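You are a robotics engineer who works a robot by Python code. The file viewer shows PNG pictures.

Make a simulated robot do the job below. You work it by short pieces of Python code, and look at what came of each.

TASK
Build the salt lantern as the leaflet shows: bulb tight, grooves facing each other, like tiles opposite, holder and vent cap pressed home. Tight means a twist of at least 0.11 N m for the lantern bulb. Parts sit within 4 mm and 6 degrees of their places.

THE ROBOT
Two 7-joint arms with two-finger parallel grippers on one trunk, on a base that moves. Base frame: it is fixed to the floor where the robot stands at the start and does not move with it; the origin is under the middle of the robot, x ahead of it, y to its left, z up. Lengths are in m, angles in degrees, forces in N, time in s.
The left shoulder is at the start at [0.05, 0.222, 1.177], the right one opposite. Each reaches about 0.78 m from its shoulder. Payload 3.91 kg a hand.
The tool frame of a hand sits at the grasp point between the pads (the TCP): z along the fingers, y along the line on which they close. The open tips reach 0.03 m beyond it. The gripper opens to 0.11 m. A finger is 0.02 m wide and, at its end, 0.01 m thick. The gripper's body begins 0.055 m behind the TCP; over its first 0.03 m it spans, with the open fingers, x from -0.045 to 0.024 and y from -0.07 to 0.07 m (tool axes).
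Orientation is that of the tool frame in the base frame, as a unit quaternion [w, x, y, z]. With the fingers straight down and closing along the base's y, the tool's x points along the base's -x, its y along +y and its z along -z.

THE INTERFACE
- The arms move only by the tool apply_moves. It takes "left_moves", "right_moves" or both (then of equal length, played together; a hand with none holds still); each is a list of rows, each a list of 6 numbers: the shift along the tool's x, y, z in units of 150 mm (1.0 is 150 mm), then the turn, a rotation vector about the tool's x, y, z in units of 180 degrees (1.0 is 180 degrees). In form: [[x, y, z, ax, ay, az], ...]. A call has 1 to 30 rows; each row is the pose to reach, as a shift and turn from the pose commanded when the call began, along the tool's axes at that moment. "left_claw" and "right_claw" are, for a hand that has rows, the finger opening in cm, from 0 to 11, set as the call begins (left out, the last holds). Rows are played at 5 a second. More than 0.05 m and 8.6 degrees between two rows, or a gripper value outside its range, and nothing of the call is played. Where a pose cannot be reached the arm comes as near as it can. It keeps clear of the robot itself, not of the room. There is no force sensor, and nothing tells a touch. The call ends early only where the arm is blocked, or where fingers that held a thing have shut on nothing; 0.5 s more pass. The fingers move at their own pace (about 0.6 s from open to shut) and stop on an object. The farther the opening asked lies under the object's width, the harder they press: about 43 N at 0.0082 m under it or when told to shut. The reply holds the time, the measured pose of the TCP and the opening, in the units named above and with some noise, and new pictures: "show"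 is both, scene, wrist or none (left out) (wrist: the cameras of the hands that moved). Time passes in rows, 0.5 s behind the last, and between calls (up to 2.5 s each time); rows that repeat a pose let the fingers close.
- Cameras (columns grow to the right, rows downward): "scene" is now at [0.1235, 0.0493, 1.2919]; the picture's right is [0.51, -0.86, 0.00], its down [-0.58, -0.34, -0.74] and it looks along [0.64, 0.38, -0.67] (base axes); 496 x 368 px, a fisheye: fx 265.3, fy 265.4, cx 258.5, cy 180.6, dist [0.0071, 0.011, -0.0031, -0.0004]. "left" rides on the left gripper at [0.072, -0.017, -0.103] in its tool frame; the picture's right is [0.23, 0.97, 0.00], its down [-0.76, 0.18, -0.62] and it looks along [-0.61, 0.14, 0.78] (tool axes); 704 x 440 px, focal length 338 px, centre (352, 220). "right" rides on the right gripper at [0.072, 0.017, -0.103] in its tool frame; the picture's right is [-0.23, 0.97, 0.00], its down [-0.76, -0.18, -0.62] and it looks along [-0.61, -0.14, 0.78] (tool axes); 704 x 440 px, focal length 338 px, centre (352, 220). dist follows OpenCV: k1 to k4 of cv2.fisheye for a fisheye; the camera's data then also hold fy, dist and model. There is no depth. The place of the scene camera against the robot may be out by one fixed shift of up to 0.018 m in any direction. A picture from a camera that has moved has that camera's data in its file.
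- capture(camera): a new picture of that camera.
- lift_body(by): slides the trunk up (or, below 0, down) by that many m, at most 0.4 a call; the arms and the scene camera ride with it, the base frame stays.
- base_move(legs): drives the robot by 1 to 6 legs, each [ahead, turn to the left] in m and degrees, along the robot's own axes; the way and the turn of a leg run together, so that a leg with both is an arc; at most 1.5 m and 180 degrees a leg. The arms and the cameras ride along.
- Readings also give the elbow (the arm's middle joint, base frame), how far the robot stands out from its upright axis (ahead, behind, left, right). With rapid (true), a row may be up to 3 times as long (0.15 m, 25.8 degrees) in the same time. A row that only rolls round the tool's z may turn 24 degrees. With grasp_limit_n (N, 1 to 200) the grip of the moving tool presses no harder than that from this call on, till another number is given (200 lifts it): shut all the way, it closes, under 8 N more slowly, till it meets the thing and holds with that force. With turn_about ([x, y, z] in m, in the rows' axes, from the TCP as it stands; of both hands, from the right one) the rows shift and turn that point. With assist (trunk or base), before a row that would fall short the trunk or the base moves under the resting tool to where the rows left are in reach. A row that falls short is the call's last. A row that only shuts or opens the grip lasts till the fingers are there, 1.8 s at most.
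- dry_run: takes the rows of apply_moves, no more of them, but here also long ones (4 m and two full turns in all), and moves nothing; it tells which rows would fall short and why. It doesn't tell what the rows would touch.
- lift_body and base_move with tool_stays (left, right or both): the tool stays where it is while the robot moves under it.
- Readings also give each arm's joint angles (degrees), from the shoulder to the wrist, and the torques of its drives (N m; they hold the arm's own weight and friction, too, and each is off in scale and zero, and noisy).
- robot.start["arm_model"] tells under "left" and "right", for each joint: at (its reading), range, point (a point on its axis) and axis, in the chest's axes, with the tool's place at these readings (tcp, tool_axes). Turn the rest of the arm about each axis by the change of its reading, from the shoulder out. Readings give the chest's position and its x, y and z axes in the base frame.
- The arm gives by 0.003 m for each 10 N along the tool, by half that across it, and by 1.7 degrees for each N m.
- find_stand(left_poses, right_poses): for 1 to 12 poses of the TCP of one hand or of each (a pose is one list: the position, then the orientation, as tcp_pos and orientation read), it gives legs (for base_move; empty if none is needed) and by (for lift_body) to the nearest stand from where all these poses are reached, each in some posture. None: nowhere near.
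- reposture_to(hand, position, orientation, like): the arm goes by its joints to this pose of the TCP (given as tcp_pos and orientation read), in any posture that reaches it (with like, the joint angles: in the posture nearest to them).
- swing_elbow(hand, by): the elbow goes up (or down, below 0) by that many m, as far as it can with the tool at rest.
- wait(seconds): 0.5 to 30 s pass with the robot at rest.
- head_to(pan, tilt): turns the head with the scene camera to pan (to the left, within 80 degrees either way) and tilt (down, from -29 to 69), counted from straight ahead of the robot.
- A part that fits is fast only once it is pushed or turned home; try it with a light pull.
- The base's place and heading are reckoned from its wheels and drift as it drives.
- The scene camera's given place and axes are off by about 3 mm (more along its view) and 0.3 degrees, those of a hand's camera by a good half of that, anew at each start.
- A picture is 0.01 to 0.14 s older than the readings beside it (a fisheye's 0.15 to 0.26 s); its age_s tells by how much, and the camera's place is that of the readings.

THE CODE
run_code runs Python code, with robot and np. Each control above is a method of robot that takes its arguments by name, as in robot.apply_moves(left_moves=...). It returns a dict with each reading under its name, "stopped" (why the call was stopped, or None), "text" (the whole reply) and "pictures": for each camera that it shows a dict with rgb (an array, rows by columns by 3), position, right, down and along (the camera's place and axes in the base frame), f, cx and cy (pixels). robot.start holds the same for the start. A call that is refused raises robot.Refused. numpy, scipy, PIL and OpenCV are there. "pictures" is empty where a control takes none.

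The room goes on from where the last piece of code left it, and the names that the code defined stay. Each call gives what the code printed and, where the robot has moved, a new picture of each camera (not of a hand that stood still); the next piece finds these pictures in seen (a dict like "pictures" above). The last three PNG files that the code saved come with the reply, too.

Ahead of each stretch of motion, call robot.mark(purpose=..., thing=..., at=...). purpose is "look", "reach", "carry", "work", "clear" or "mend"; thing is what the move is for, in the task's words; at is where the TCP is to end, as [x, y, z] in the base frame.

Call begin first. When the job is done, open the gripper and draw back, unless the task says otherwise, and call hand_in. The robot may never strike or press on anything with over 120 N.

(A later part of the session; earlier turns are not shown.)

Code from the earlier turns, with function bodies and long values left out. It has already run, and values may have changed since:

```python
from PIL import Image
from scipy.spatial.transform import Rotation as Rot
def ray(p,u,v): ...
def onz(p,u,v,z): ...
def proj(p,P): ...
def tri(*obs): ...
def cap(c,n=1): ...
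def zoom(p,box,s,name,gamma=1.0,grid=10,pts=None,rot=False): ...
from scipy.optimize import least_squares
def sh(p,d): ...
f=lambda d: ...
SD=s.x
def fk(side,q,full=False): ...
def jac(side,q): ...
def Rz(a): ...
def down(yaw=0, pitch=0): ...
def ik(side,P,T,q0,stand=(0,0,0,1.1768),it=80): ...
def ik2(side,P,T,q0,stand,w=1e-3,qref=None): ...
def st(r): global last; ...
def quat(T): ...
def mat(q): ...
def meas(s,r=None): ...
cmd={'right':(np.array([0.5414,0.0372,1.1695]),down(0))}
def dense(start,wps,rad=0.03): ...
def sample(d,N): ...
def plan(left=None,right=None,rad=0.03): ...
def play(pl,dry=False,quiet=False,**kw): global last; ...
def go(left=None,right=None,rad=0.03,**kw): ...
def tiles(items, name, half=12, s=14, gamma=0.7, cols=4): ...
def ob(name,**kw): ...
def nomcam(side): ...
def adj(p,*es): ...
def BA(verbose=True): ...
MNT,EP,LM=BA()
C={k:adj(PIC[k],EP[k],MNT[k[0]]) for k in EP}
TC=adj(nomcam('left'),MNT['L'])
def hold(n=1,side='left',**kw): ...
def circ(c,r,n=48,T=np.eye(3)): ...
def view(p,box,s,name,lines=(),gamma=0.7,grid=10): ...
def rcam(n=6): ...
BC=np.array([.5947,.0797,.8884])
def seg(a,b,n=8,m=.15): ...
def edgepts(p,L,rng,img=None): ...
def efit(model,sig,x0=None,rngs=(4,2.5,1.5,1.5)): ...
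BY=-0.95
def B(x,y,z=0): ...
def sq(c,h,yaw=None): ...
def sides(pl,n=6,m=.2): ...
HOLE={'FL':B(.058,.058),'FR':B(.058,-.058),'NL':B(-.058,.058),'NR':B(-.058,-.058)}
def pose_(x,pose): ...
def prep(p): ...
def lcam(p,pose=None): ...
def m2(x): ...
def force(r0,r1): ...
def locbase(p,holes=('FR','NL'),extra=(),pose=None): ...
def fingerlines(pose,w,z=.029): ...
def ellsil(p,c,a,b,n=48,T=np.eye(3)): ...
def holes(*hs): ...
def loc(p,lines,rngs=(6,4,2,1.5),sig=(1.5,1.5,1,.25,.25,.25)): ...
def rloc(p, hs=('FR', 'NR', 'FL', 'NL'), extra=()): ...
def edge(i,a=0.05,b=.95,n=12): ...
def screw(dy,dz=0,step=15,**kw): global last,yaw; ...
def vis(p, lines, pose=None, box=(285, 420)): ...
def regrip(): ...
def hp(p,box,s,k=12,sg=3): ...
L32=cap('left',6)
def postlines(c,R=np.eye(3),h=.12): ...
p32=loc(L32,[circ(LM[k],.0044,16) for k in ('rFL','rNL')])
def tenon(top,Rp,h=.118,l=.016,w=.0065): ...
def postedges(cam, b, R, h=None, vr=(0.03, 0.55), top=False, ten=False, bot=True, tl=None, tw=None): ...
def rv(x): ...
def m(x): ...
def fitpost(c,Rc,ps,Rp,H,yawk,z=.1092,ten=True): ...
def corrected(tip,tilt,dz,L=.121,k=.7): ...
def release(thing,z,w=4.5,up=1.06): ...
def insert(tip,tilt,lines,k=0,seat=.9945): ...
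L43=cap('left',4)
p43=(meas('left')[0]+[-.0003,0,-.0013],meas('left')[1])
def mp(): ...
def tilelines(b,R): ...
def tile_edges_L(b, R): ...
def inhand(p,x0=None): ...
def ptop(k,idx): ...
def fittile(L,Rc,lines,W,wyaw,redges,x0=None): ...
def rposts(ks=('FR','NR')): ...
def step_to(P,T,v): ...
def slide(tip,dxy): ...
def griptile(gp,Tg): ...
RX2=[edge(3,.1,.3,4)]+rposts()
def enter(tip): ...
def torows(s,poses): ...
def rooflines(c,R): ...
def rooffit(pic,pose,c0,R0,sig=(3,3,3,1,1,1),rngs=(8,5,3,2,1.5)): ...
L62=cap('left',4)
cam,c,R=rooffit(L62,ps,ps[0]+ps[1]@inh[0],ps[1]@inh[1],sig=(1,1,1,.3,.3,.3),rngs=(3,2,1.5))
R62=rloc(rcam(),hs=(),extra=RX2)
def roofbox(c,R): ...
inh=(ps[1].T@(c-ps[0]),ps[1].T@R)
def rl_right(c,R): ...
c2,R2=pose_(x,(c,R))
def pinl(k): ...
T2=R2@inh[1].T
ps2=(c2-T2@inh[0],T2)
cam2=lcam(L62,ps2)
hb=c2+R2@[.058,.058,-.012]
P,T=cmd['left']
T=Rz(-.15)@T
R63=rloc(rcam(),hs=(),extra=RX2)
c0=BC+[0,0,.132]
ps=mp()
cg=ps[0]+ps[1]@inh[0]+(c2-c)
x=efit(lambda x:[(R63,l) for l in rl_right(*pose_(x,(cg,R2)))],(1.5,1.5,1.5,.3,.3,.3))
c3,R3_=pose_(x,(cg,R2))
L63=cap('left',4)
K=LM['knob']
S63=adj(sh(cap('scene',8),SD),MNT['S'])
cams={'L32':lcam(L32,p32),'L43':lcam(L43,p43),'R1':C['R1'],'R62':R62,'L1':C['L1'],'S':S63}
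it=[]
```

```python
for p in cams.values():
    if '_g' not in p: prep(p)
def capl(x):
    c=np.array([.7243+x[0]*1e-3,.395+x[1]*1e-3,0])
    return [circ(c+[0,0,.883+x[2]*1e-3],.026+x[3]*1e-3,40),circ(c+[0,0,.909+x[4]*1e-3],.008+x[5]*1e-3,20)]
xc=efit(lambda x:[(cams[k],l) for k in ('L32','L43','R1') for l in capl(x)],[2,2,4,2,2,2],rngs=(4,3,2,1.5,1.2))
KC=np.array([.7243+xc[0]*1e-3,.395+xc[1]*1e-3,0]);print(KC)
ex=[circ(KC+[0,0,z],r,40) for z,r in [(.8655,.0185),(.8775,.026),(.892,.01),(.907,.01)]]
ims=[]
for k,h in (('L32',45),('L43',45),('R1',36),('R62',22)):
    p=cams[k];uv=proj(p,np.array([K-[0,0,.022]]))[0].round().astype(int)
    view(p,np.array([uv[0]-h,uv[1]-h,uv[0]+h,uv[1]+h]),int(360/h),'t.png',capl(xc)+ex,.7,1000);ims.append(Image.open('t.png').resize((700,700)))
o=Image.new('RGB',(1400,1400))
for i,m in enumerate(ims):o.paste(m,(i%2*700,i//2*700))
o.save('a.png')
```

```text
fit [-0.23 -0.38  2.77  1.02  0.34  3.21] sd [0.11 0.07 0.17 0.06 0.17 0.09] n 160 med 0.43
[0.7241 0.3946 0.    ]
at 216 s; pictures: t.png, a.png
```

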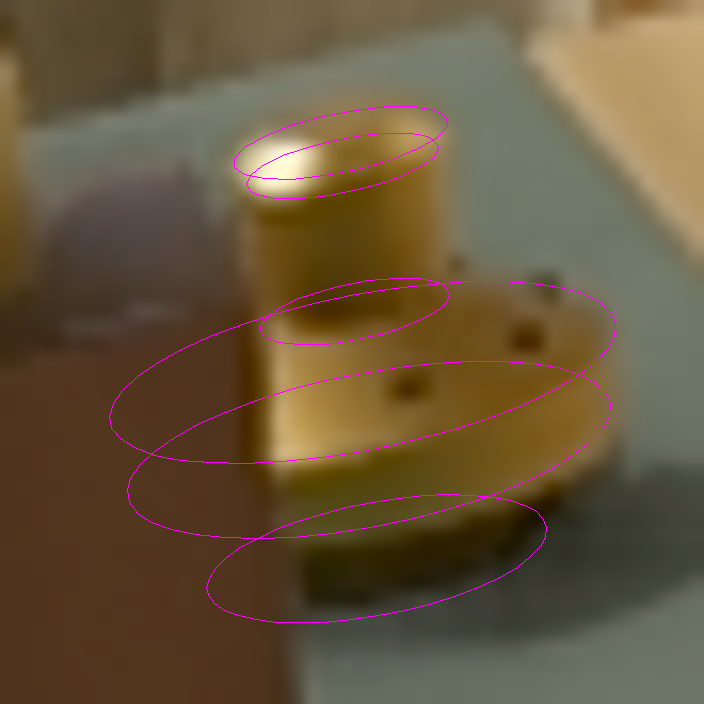

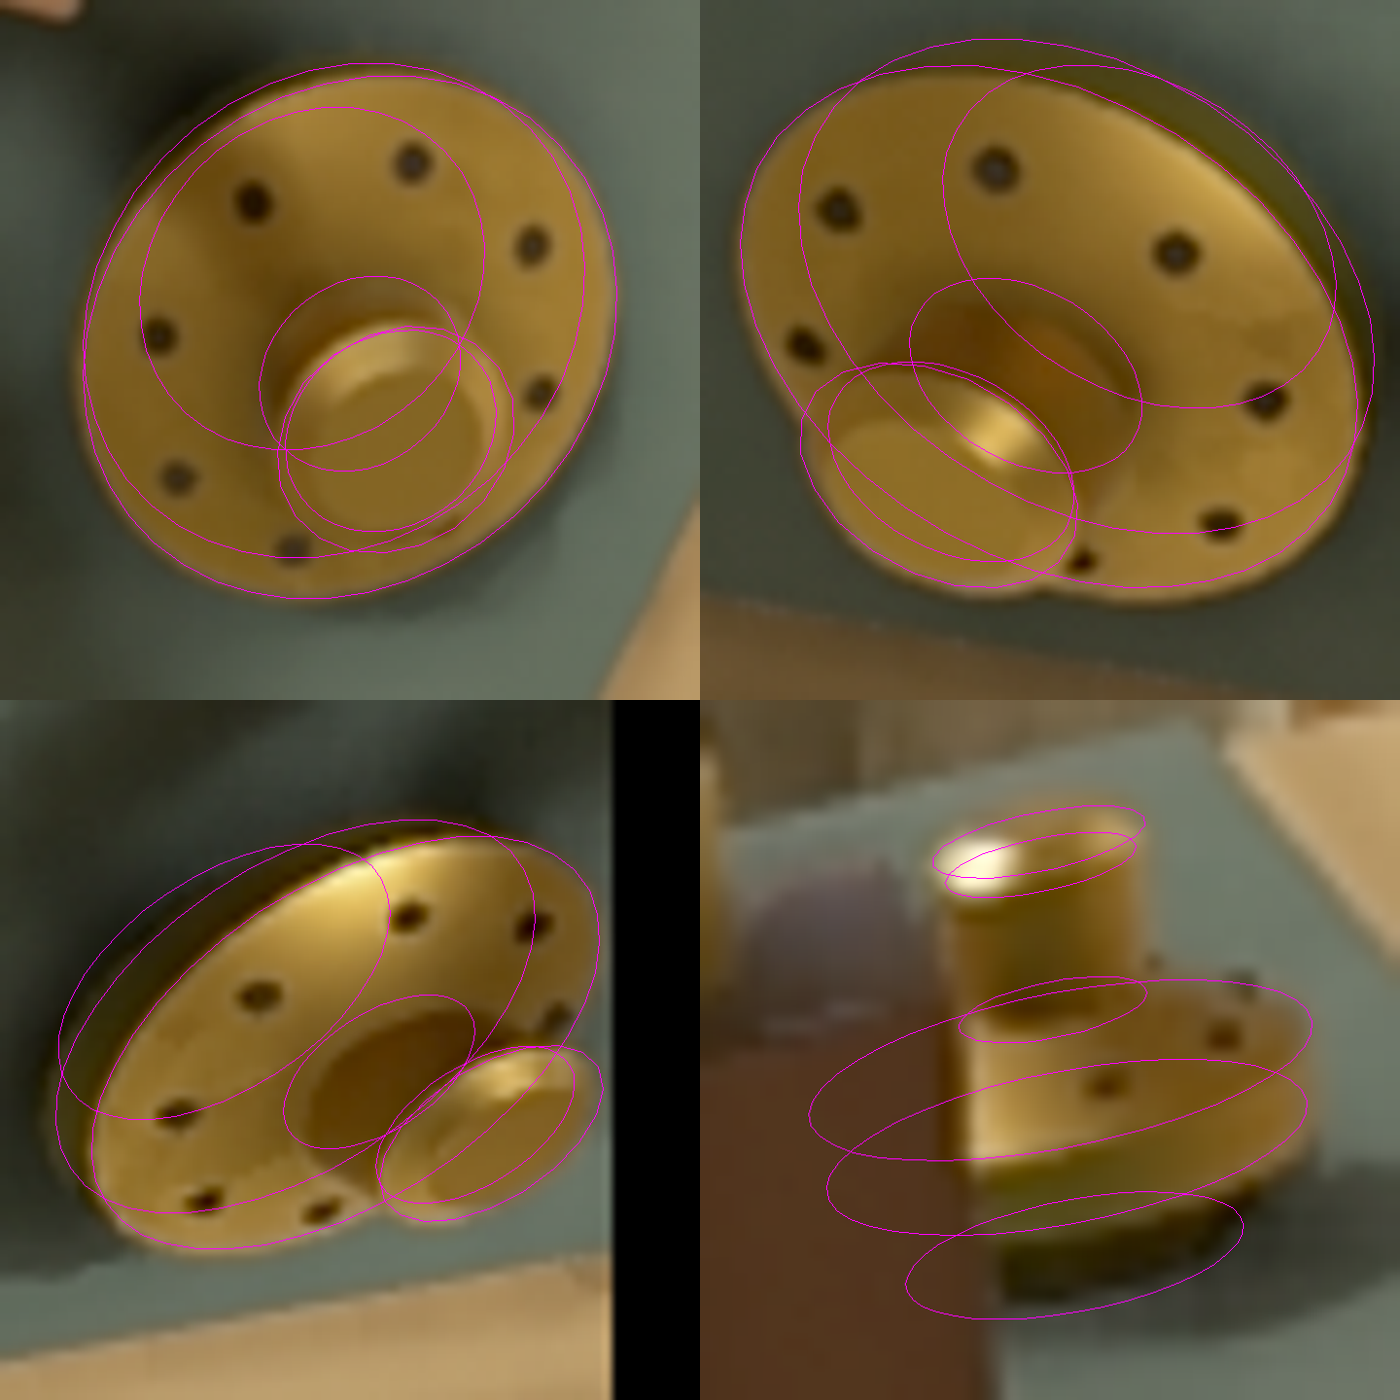

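```python
P,T=cmd['left']
robot.mark(purpose='clear',thing='roof',at=[float(P[0]),float(P[1]),1.08])
hold(1,left_claw=7.0);assert last['left_grip_width']>.064
Tc=down(-90);gc=np.array([KC[0]+.0004,KC[1]+.0004,.926])
robot.mark(purpose='reach',thing='vent cap',at=list(map(float,gc)))
w=[(np.array([P[0]+.001,P[1],1.09]),T,.02),(np.array([.69,.26,1.08]),Tc,.04),(gc+[0,0,.085],Tc,.04),(gc+[0,0,.035],Tc,.02)]
pl=plan(w,None,.02);print(np.array([p for p,_ in pl['left']]).round(4))
play(pl,dry=True)
```

```text
left t 216.5 N 1 pos [0.643  0.0798 1.028 ] err mm [-0.1  0.2 -0.5] deg [ 0.08  0.05 -0.2 ] w 0.0697 
   q [104.0, 26.8, -98.6, 96.2, 102.5, -86.7, -23.2] tq [13.96, 0.36, 6.06, -1.49, 0.03, -0.04, 0.01] chest [0.2009, 0.0011, 1.1682]
[[0.6433 0.0796 1.0392]
 [0.6436 0.0796 1.0588]
 [0.6442 0.0806 1.0782]
 [0.6509 0.1062 1.0885]
 [0.6605 0.144  1.0864]
 [0.6701 0.1818 1.0843]
 [0.6797 0.2196 1.0822]
 [0.6893 0.2572 1.0787]
 [0.6982 0.292  1.0637]
 [0.7068 0.3259 1.0463]
 [0.7155 0.3598 1.029 ]
 [0.7234 0.3909 1.0081]
 [0.7245 0.395  0.9893]
 [0.7245 0.395  0.9698]
 [0.7245 0.395  0.961 ]]
15 every row is in reach
at 217 s; pictures: scene, right, left
```

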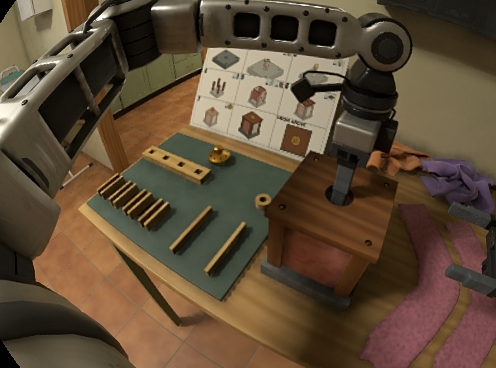

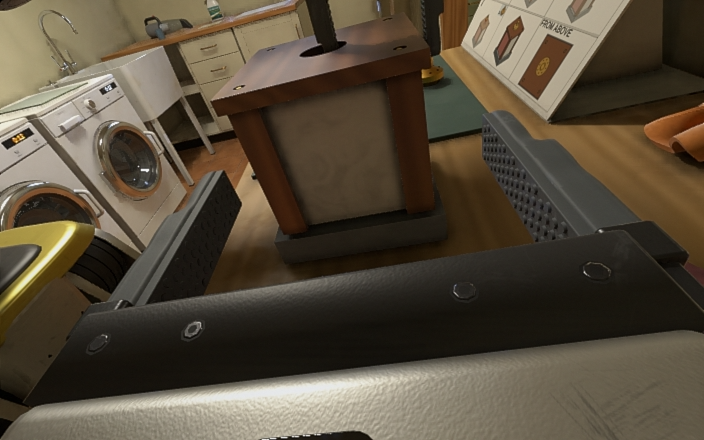

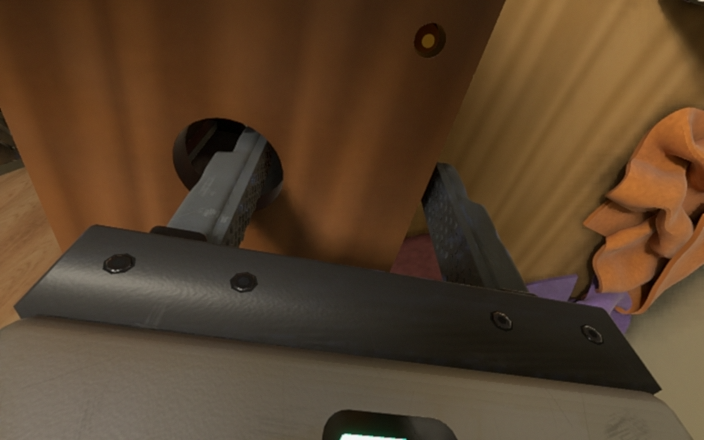

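```python
print(onz(R62,550,121.5,.8635),onz(R62,462,46,.8635),onz(S63,190,122,.8635))
print(tri((S63,295.3,140.3),(R62,543,66.5)))
```

```text
[0.832  0.1699 0.8635] [0.8313 0.5846 0.8635] [0.8439 0.6034 0.8635]
(array([0.8531, 0.2498, 0.9025]), [0.1, 0.1])
at 217 s; pictures: none, as the robot has not moved
```

```python
robot.mark(purpose='reach',thing='vent cap',at=list(map(float,gc)))
play(pl)
L64=cap('left',4);ps=mp();cam=lcam(L64,ps)
def capm(c,R=np.eye(3),a0=-20,a1=200):
    a=np.radians(np.linspace(a0,a1,36));arc=np.c_[.027*np.cos(a),.027*np.sin(a),0*a]
    return [c+arc@R.T,circ(c+R@[0,0,.0245],.0085,24,R)]
c0=KC+[0,0,.8855]
x=efit(lambda x:[(cam,l) for l in capm(c0+np.array(x)*1e-3)],[1.5,1.5,1],rngs=(5,3,2,1.5))
view(cam,np.array([230,80,480,300]),5,'a.png',capm(c0+x*1e-3),.7,1000)
R64=rloc(rcam(),hs=(),extra=RX2);cr=BC+[0,0,.132]
xr=efit(lambda x:[(R64,l) for l in rl_right(*pose_(x,(cr,Rz(BY))))],(1,1,1.5,.3,.3,.3))
```

```text
left t 220.0 N 15 pos [0.7244 0.3951 0.9596] err mm [-0.1  0.1 -1.4] deg [-0.08 -0.08  0.16] w 0.0697 
   q [95.0, 53.8, -101.9, 69.5, 95.6, -83.7, -74.7] tq [14.02, -0.18, 5.57, -0.83, -0.09, 0.07, 0.01] chest [0.2009, 0.0011, 1.1682]
fit [-0.63 -0.38 -0.1 ] sd [0.07 0.12 0.35] n 52 med 0.26
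fit [-0.48 -0.26  0.58  0.01  0.01 -0.01] sd [0.44 0.39 0.53 0.09 0.08 0.09] n 52 med 0.25
fit [ 0.26  0.35 -0.22  0.18 -0.04  0.24] sd [0.22 0.38 0.13 0.07 0.08 0.21] n 73 med 0.11
at 220 s; pictures: scene, right, left, a.png
```

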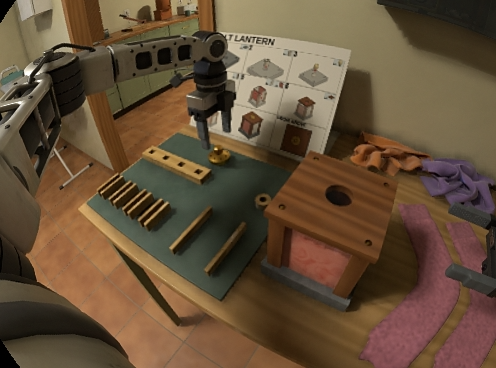

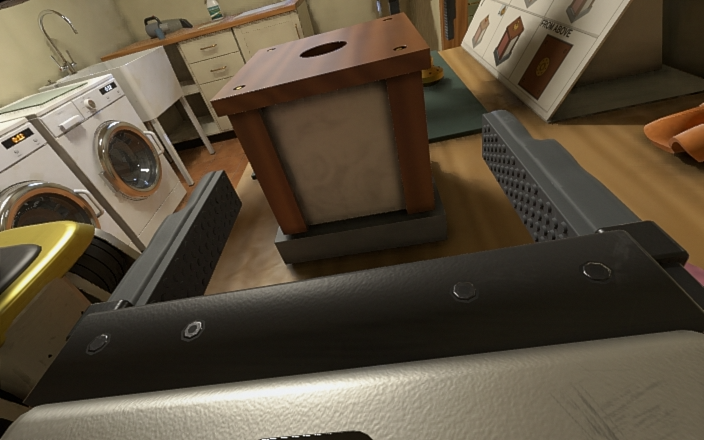

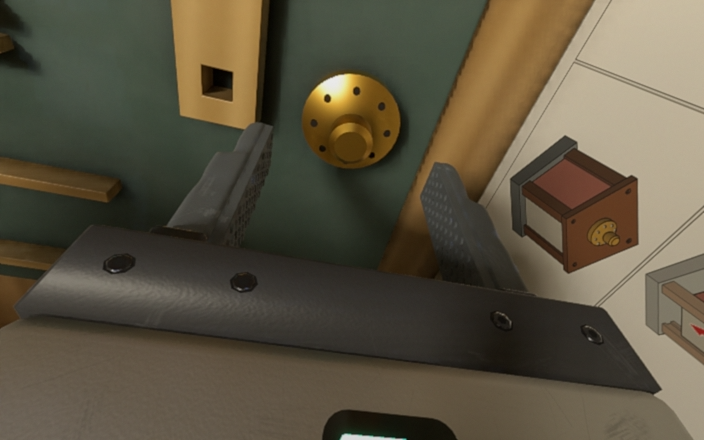

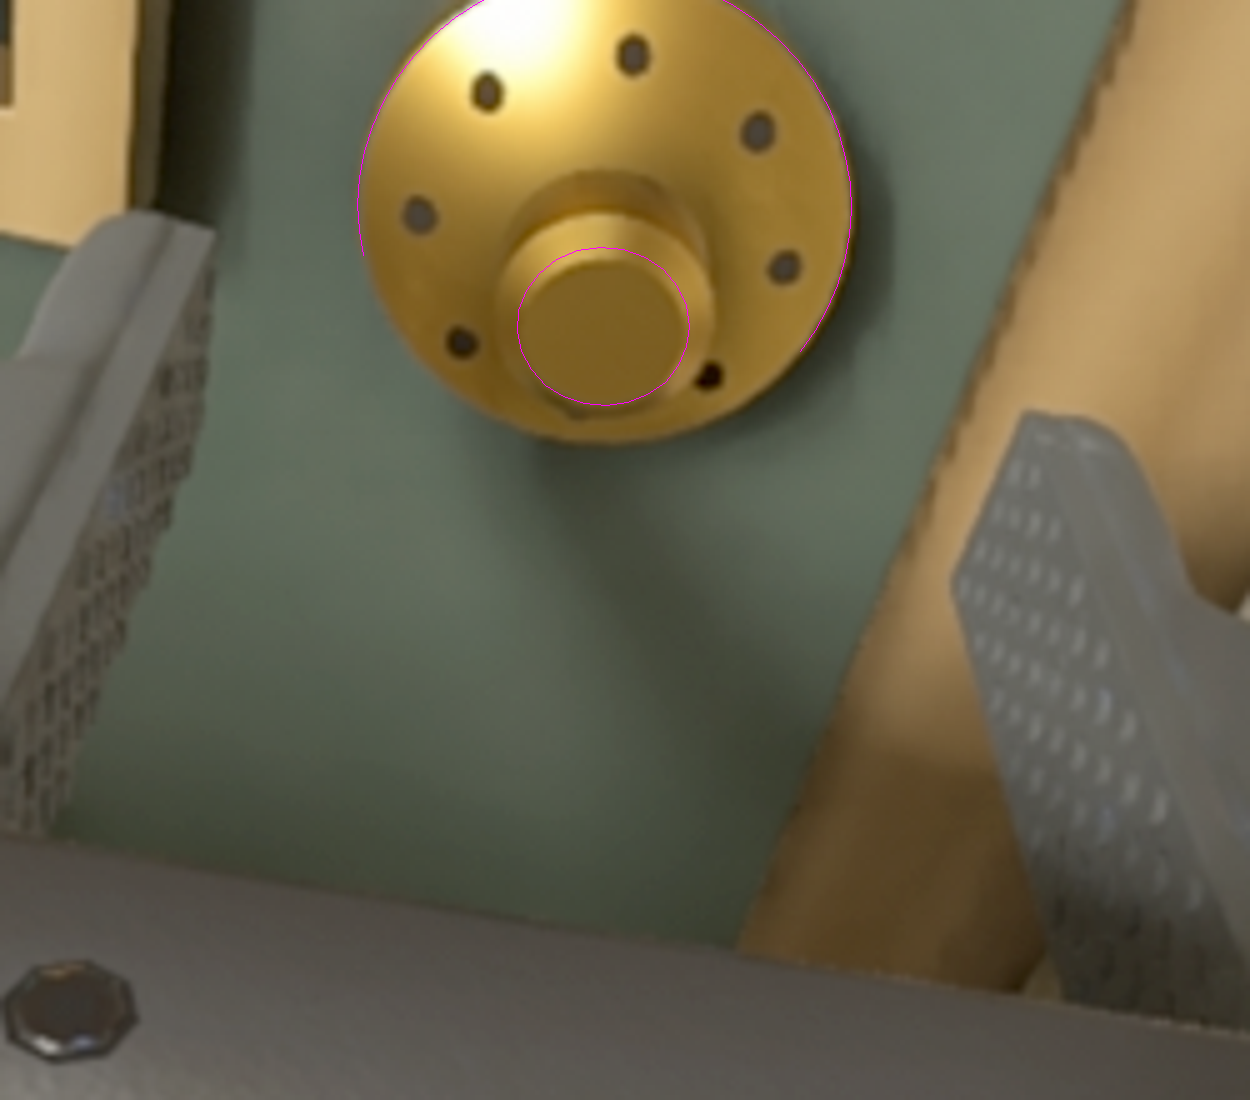

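```python
for u,v in ((230+1023/5-.5,80+412/5-.5),(230+952/5-.5,80+580/5-.5)):
    o,d=ray(TC,u,v);print(o+d*(.035-o[1])/d[1])
gc=np.array([gc[0]-.0004,gc[1]-.0002,.9272])
robot.mark(purpose='reach',thing='vent cap',at=list(map(float,gc)))
r_c=last
go(left=[(gc,Tc,.012)],left_claw=3.6)
L65=cap('left',4);ps=mp();cam=lcam(L65,ps)
x=efit(lambda x:[(cam,l) for l in capm(c0+np.array(x)*1e-3,a0=30,a1=150)],[1.5,1.5,1],rngs=(5,3,2,1.5))
print(ps[1].T@(c0+x*1e-3-ps[0]))
view(cam,np.array([230,80,480,300]),5,'a.png',capm(c0+x*1e-3),.7,1000)
```

```text
[0.0104 0.035  0.0277]
[-0.0078  0.035   0.0273]
left t 221.2 N 4 pos [0.7257 0.3953 0.9273] err mm [1.6 0.5 0.1] deg [-0.08 -0.08  0.16] w 0.0358 
   q [90.7, 53.1, -101.9, 68.5, 94.7, -79.6, -74.9] tq [13.82, 0.11, 5.63, -0.53, -0.1, 0.05, 0.08] chest [0.2028, -0.0005, 1.1679]
fit [-0.48  1.61  5.36] sd [0.09 0.13 0.36] n 53 med 0.33
[ 0.0016 -0.0018  0.0351]
at 221 s; pictures: scene, right, left, a.png
```

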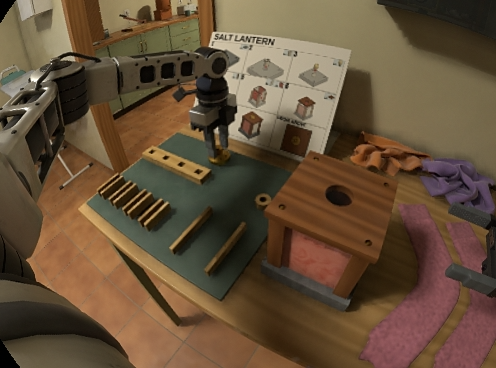

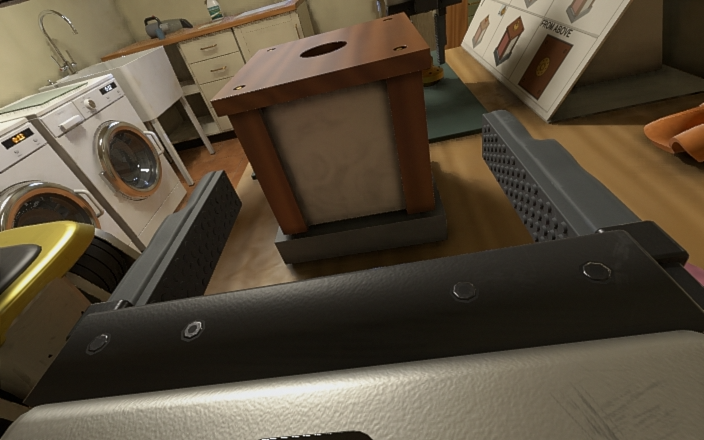

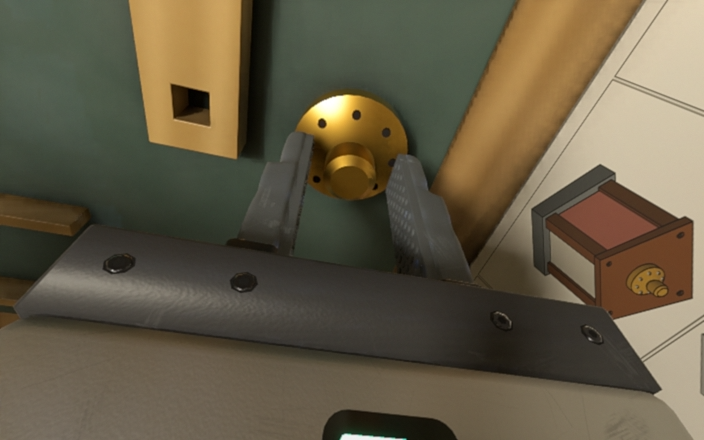

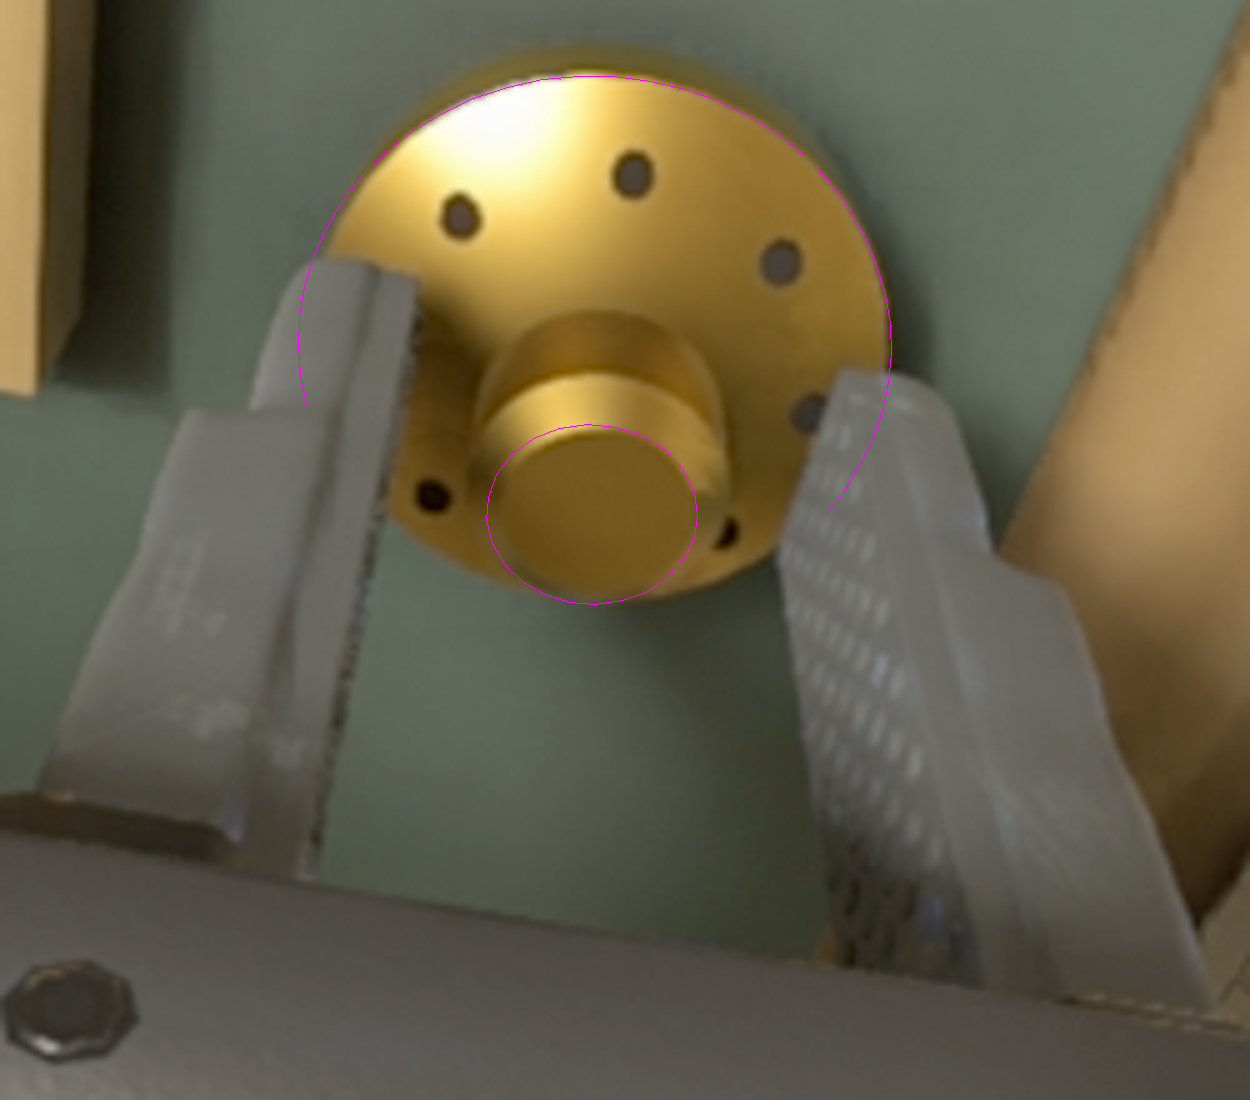

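```python
def dotc(p,u,v,h=5):
    g=p['rgb'].astype(float)[...,0];u0,v0=int(round(u)),int(round(v))
    for _ in range(2):
        w=g[v0-h:v0+h+1,u0-h:u0+h+1];t=(np.median(np.r_[w[0],w[-1],w[:,0],w[:,-1]])+w.min())/2
        m=np.clip((t-w)/(t-w.min())*2+.5,0,1);yy,xx=np.mgrid[-h:h+1,-h:h+1]
        u,v=u0+(m*xx).sum()/m.sum(),v0+(m*yy).sum()/m.sum();u0,v0=int(round(u)),int(round(v))
    return u,v
z5=lambda X,Y:(230+X/5-.5,80+Y/5-.5)
d64=[dotc(L64,*z5(*q),6) for q in [(785,268),(757,132),(632,54),(487,92),(419,215),(461,342)]]
d65=[None]+[dotc(L65,*z5(*q),7) for q in [(780,262),(632,175),(461,217)]]+[None,dotc(L65,*z5(433,496),5)]
def tl(k,X,Y,i):
    uv=proj(cams[k],np.array([K-[0,0,.02]]))[0];return (round(uv[0])-40+(X-480*i)/6-.5,round(uv[1])-40+Y/6-.5)
dd={'L32':[dotc(cams['L32'],*tl('L32',X,Y,0),4) for X,Y in [(380,268),(374,154),(282,90),(159,120),(86,223),(101,333),(190,388)]],
'L43':[dotc(cams['L43'],*tl('L43',X,Y,1),5) for X,Y in [(857,362),(892,268),(823,153),(684,89),(563,120)]],
'R1':[dotc(cams['R1'],*tl('R1',X,Y,2),3) for X,Y in [(1306,157),(1230,152),(1138,200),(1087,273),(1103,327)]]}
def dots(x):
    a=np.radians(x[4]+45*np.arange(8));return np.c_[x[0]+x[3]*np.cos(a),x[1]+x[3]*np.sin(a),x[2]+0*a]
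def res_(p,obs,D):
    uv=proj(p,D);o=np.array([q for q in obs if q is not None]);d=o[:,None]-uv[None];i=np.linalg.norm(d,axis=2).argmin(1);return d[np.arange(len(o)),i].ravel()
best=min((least_squares(lambda x:np.concatenate([res_(cams[k],dd[k],dots(x)) for k in dd]),[KC[0],KC[1],.89,.019,a],x_scale=[.001]*4+[1]) for a in (0,10,20,30,40)),key=lambda s:s.cost)
print(best.x,np.abs(best.fun).mean());XD=best.x;D=dots(XD)
ps65=mp()
for nm,L,ob,ps in (('64',L64,d64,(np.array([.7240,.3945,.9583]),ps65[1])),('65',L65,d65,ps65)):
    s=least_squares(lambda x:res_(lcam(L,(ps[0]+x*1e-3,ps[1])),ob,D),[0,0,0]);print(nm,s.x.round(2),np.abs(s.fun).mean().round(2),ps[0]+s.x*1e-3)
cam=lcam(L65,(ps65[0]+s.x*1e-3,ps65[1]));kc=np.array([XD[0],XD[1],0])
view(cam,np.array([230,80,480,300]),5,'a.png',[circ(kc+[0,0,z],r,40) for z,r in [(.8785,.027),(.8845,.027),(.8935,.011),(.9075,.011),(.9105,.008)]],.7,1000)
```

```text
[0.7241 0.3947 0.89   0.02   4.8366] 0.40162492931403776
64 [0.62 0.67 1.2 ] 0.09 [0.7246 0.3952 0.9595]
65 [-0.18 -0.39 -0.8 ] 0.1 [0.7251 0.3943 0.9252]
at 221 s; pictures: a.png
```

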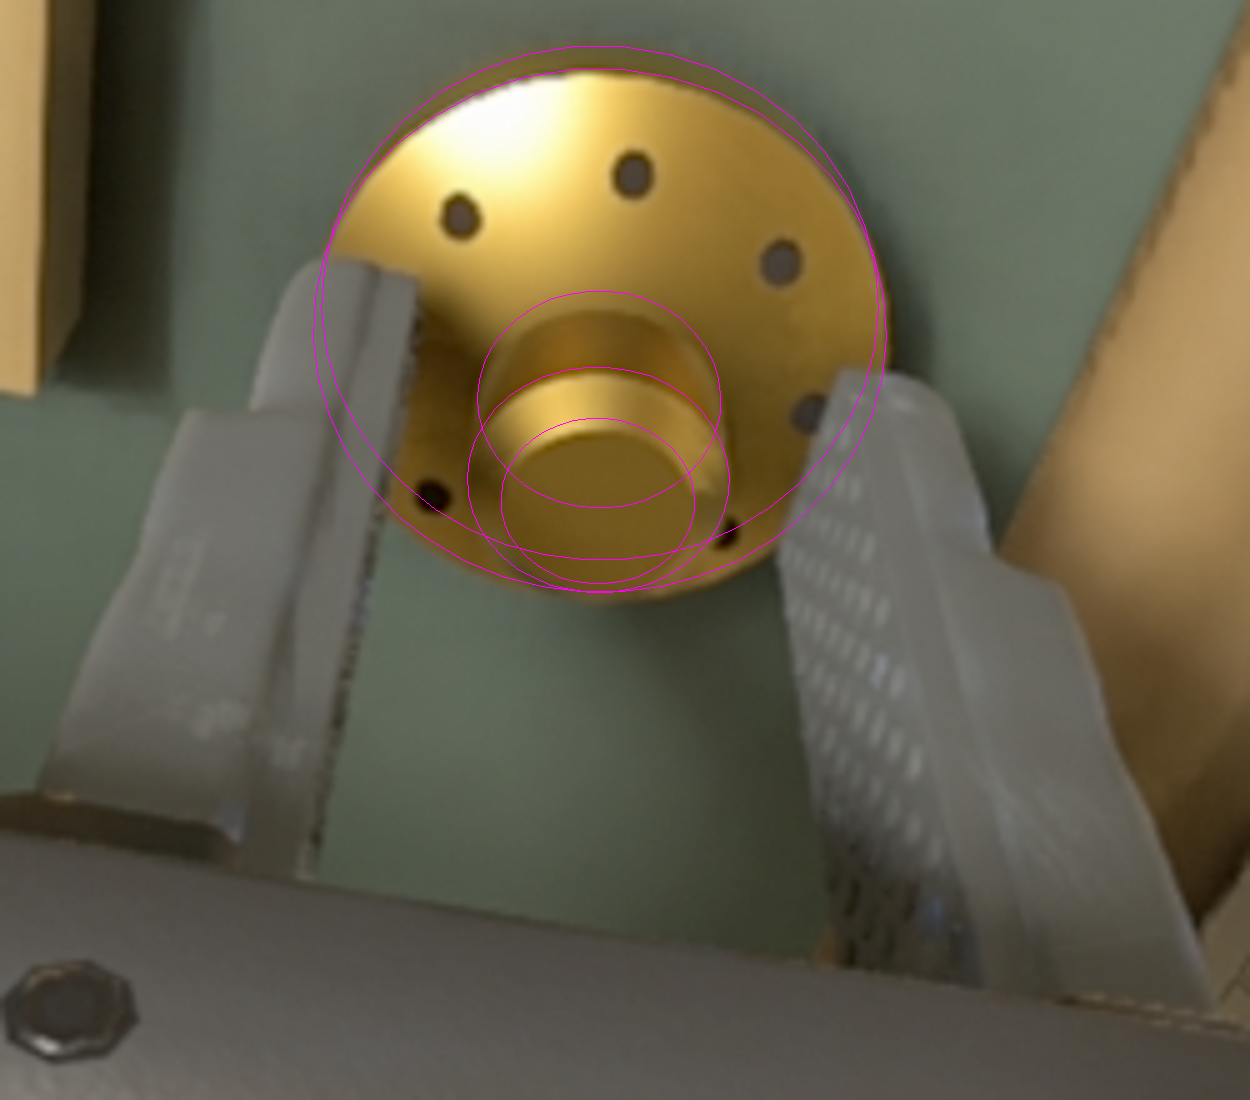

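```python
P,T=cmd['left'];r_c=last
play({'left':[(P+[-.0005,0,.0007],T)]*4},left_claw=0,grasp_limit_n=45)
print(force(r_c,last))
L66=cap('left',4);zoom(L66,np.array([230,80,480,300]),5,'a.png',.7,1000)
print(robot.capture(camera='left').get('left_grip_width'))
```

```text
left t 222.4 N 4 pos [0.7238 0.3958 0.9282] err mm [0.2 1.  0.3] deg [-0.08 -0.08  0.16] w 0.0202 
   q [90.8, 53.5, -101.8, 69.0, 94.6, -79.7, -74.7] tq [14.52, -0.17, 5.93, -0.56, -0.08, 0.0, 0.03] chest [0.2029, -0.0005, 1.1679]
[ 0.2 -0.3  1.2]
None
at 222 s; pictures: scene, left, a.png
```

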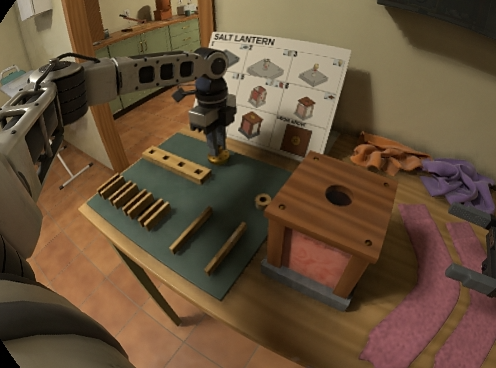

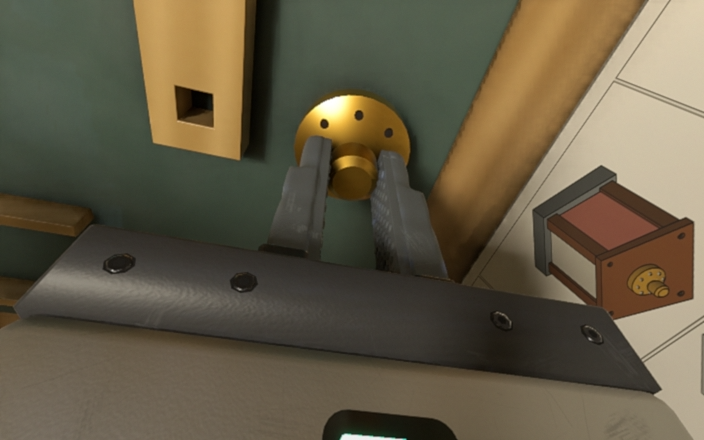

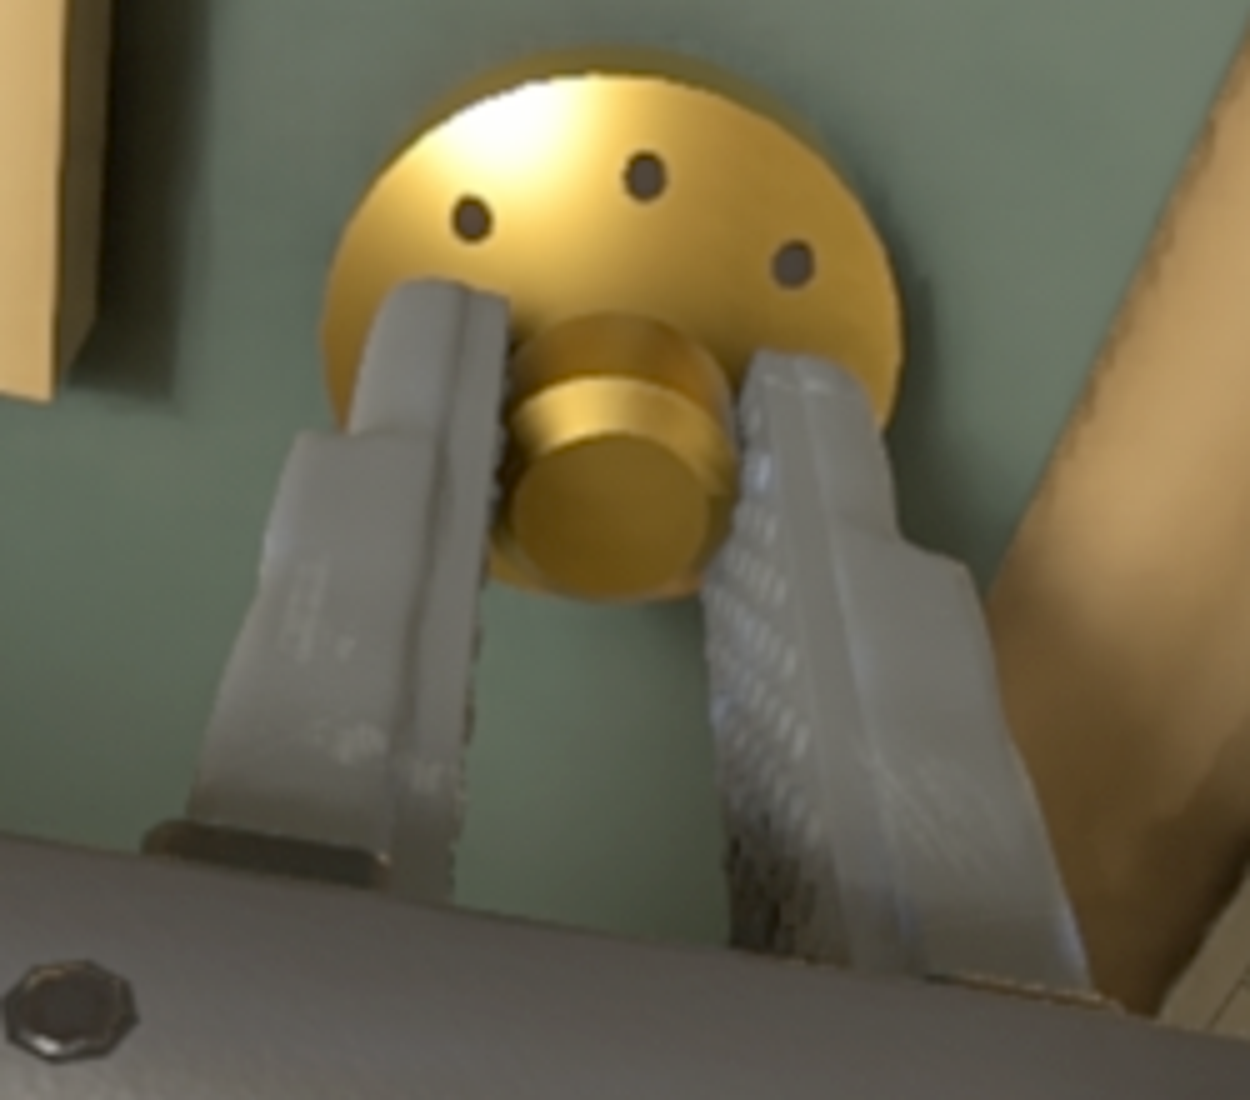

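```python
Pc=np.array([BC[0]+.0006,BC[1]+.0008,1.0695])
robot.mark(purpose='carry',thing='vent cap',at=list(map(float,Pc)))
P,T=cmd['left']
w=[(P+[0,0,.012],T,.006),(P+[0,0,.08],T,.025),(np.array([.67,.26,1.118]),T,.035),(np.array([Pc[0],Pc[1],1.12]),T,.035),(np.array([Pc[0],Pc[1],1.091]),T,.01)]
pl=plan(w,None,.025);print(np.array([p for p,_ in pl['left']]).round(4));play(pl,dry=True)
d3=lambda L,g=None:np.array([dotc(L,*q,7) for q in (g if g is not None else [z5(792,263),z5(645,175),z5(472,218)])])
d66=d3(L66)
play({'left':pl['left'][:4]})
L67=cap('left',3);d67=d3(L67);print(d67-d66)
if np.abs(d67-d66).max()<1.5 and last['left_grip_width']>.018:
    play({'left':pl['left'][4:]});r_c=last
    L68=cap('left',4);d68=d3(L68);print(d68-d66)
    R68=rloc(rcam(),hs=(),extra=RX2)
    view(R68,np.array([260,0,400,90]),9,'b.png',[],.7,1000)
```

```text
[[0.7236 0.3948 0.9312]
 [0.7236 0.3948 0.9371]
 [0.7236 0.3948 0.9535]
 [0.7236 0.3948 0.9783]
 [0.7222 0.3914 1.0027]
 [0.7141 0.371  1.0274]
 [0.7039 0.3452 1.0484]
 [0.6936 0.3195 1.0694]
 [0.6834 0.2937 1.0905]
 [0.6729 0.2674 1.1105]
 [0.6602 0.2363 1.1183]
 [0.6468 0.2042 1.1186]
 [0.6334 0.1721 1.119 ]
 [0.6201 0.14   1.1193]
 [0.6067 0.1079 1.1197]
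 [0.596  0.0822 1.115 ]
 [0.5953 0.0805 1.1054]
 [0.5953 0.0805 1.0955]
 [0.5953 0.0805 1.091 ]]
19 every row is in reach
left t 223.7 N 4 pos [0.7238 0.3971 0.9776] err mm [ 0.2  2.3 -0.7] deg [-0.08 -0.08  0.16] w 0.0202 
   q [95.6, 54.1, -100.3, 69.6, 95.2, -85.6, -74.8] tq [13.94, -0.41, 5.94, -0.49, -0.08, -0.05, -0.01] chest [0.2022, 0.001, 1.1716]
[[-0.0061  0.0121]
 [ 0.0093  0.0388]
 [ 0.0252  0.0398]]
left t 227.2 N 15 pos [0.5954 0.0806 1.0914] err mm [0.1 0.1 0.4] deg [-0.08 -0.08  0.16] w 0.0202 
   q [112.1, 29.8, -94.7, 105.0, 110.1, -91.2, -15.1] tq [12.52, 0.59, 6.02, -1.96, -0.08, -0.03, -0.02] chest [0.2017, 0.001, 1.1684]
[[ 0.0348  0.1721]
 [-0.1301  0.2339]
 [-0.0527  0.2064]]
fit [-0.47 -0.73  0.84  0.03 -0.    0.01] sd [0.44 0.4  0.57 0.1  0.08 0.09] n 47 med 0.21
at 227 s; pictures: scene, left, b.png
```

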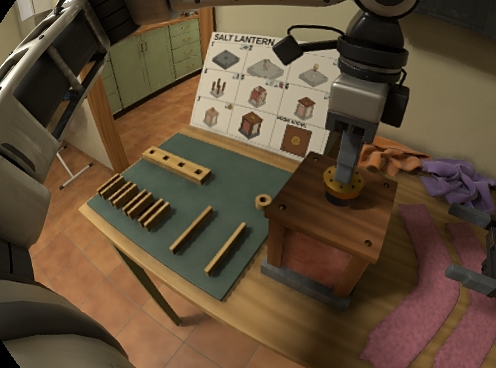

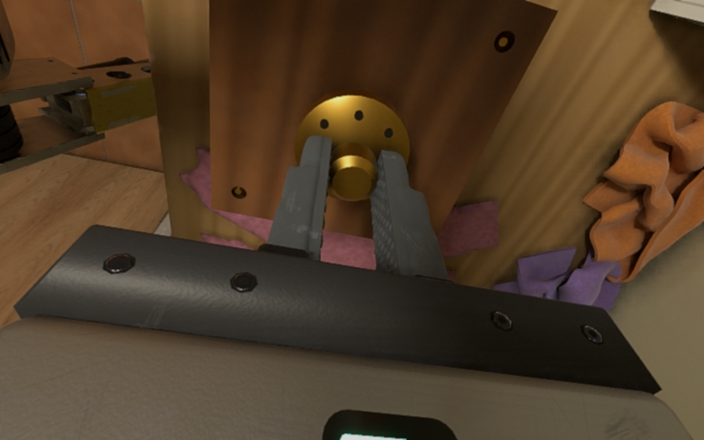

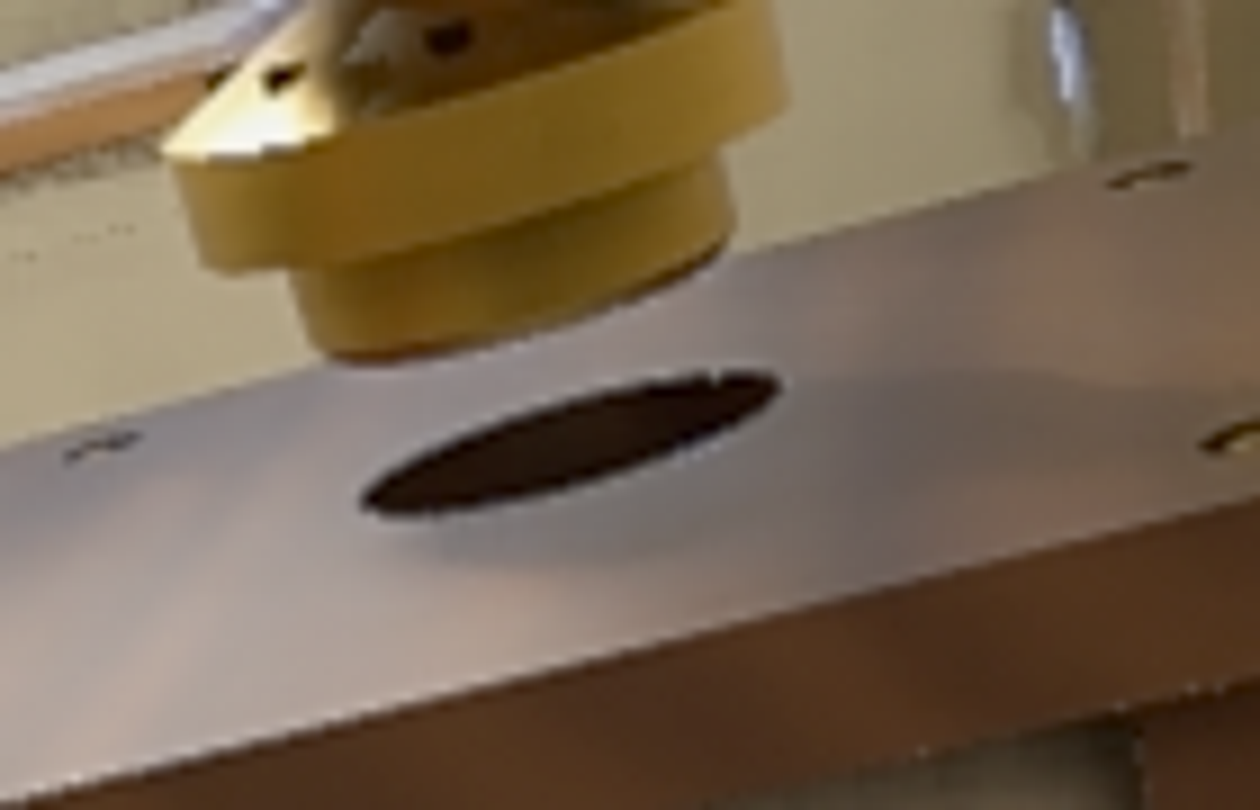

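```python
CR=BC+[.0003,.0002,.132];RY=-.7;RR=Rz(RY)
W=lambda a:CR+np.array(a)@RR.T
RL=[W(circ([.058,.058,0],.0046,24)),W(circ([-.058,-.058,0],.0046,24)),W(seg(np.array([.075,.07,0]),np.array([.075,-.04,0]),16,.02)),W(seg(np.array([-.075,.055,0]),np.array([-.075,-.07,0]),16,.02)),W(seg(np.array([-.072,-.075,0]),np.array([-.035,-.075,0]),8,.02)),W(seg(np.array([.072,.075,0]),np.array([.062,.075,0]),4,.02))]
p68=loc(L68,RL);cam=lcam(L68,p68)
Dl=D-[XD[0],XD[1],.8845]
def capin(L,cam,dts,c0):
    def ls(c):
        a=np.radians(np.linspace(20,160,30));return [c+np.c_[.027*np.cos(a),.027*np.sin(a),0*a]]
    s=least_squares(lambda x:np.r_[res_(cam,dts,c0+x[:3]*1e-3+Dl@Rz(x[3]).T),x[2]/1.,x[3]/2],[0,0,0,0]);print(s.x.round(2),np.abs(s.fun).mean().round(2));return c0+s.x[:3]*1e-3
cc=capin(L68,cam,list(d68),p68[0]-[0,0,.0416]);print('cap-roof',(cc-CR)*1000,'cap-tcp',(cc-p68[0])*1000)
def caplines(c): return [circ(c+[0,0,z],r,40) for z,r in [(0,.027),(-.010,.027),(-.017,.0198),(-.019,.018),(.0125,.011),(.0275,.008)]]
view(cam,np.array([180,0,580,260]),3,'a.png',RL+caplines(cc),.7,1000)
view(R68,np.array([260,0,400,90]),9,'b.png',caplines(cc)+[circ(CR,.02,40)],.7,1000)
```

```text
fit [-0.49 -0.7   0.1   0.1   0.02  0.17] sd [0.26 0.21 0.1  0.14 0.16 0.06] n 91 med 0.21
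loc [0.5946 0.0799 1.0902] off cmd [-0.7 -0.6 -0.8] [ 0.02 -0.06  0.33]
[0.09 0.18 0.15 0.22] 0.15
cap-roof [-0.2924  0.1776 28.3443] cap-tcp [  0.0929   0.1765 -41.4548]
at 227 s; pictures: a.png, b.png
```

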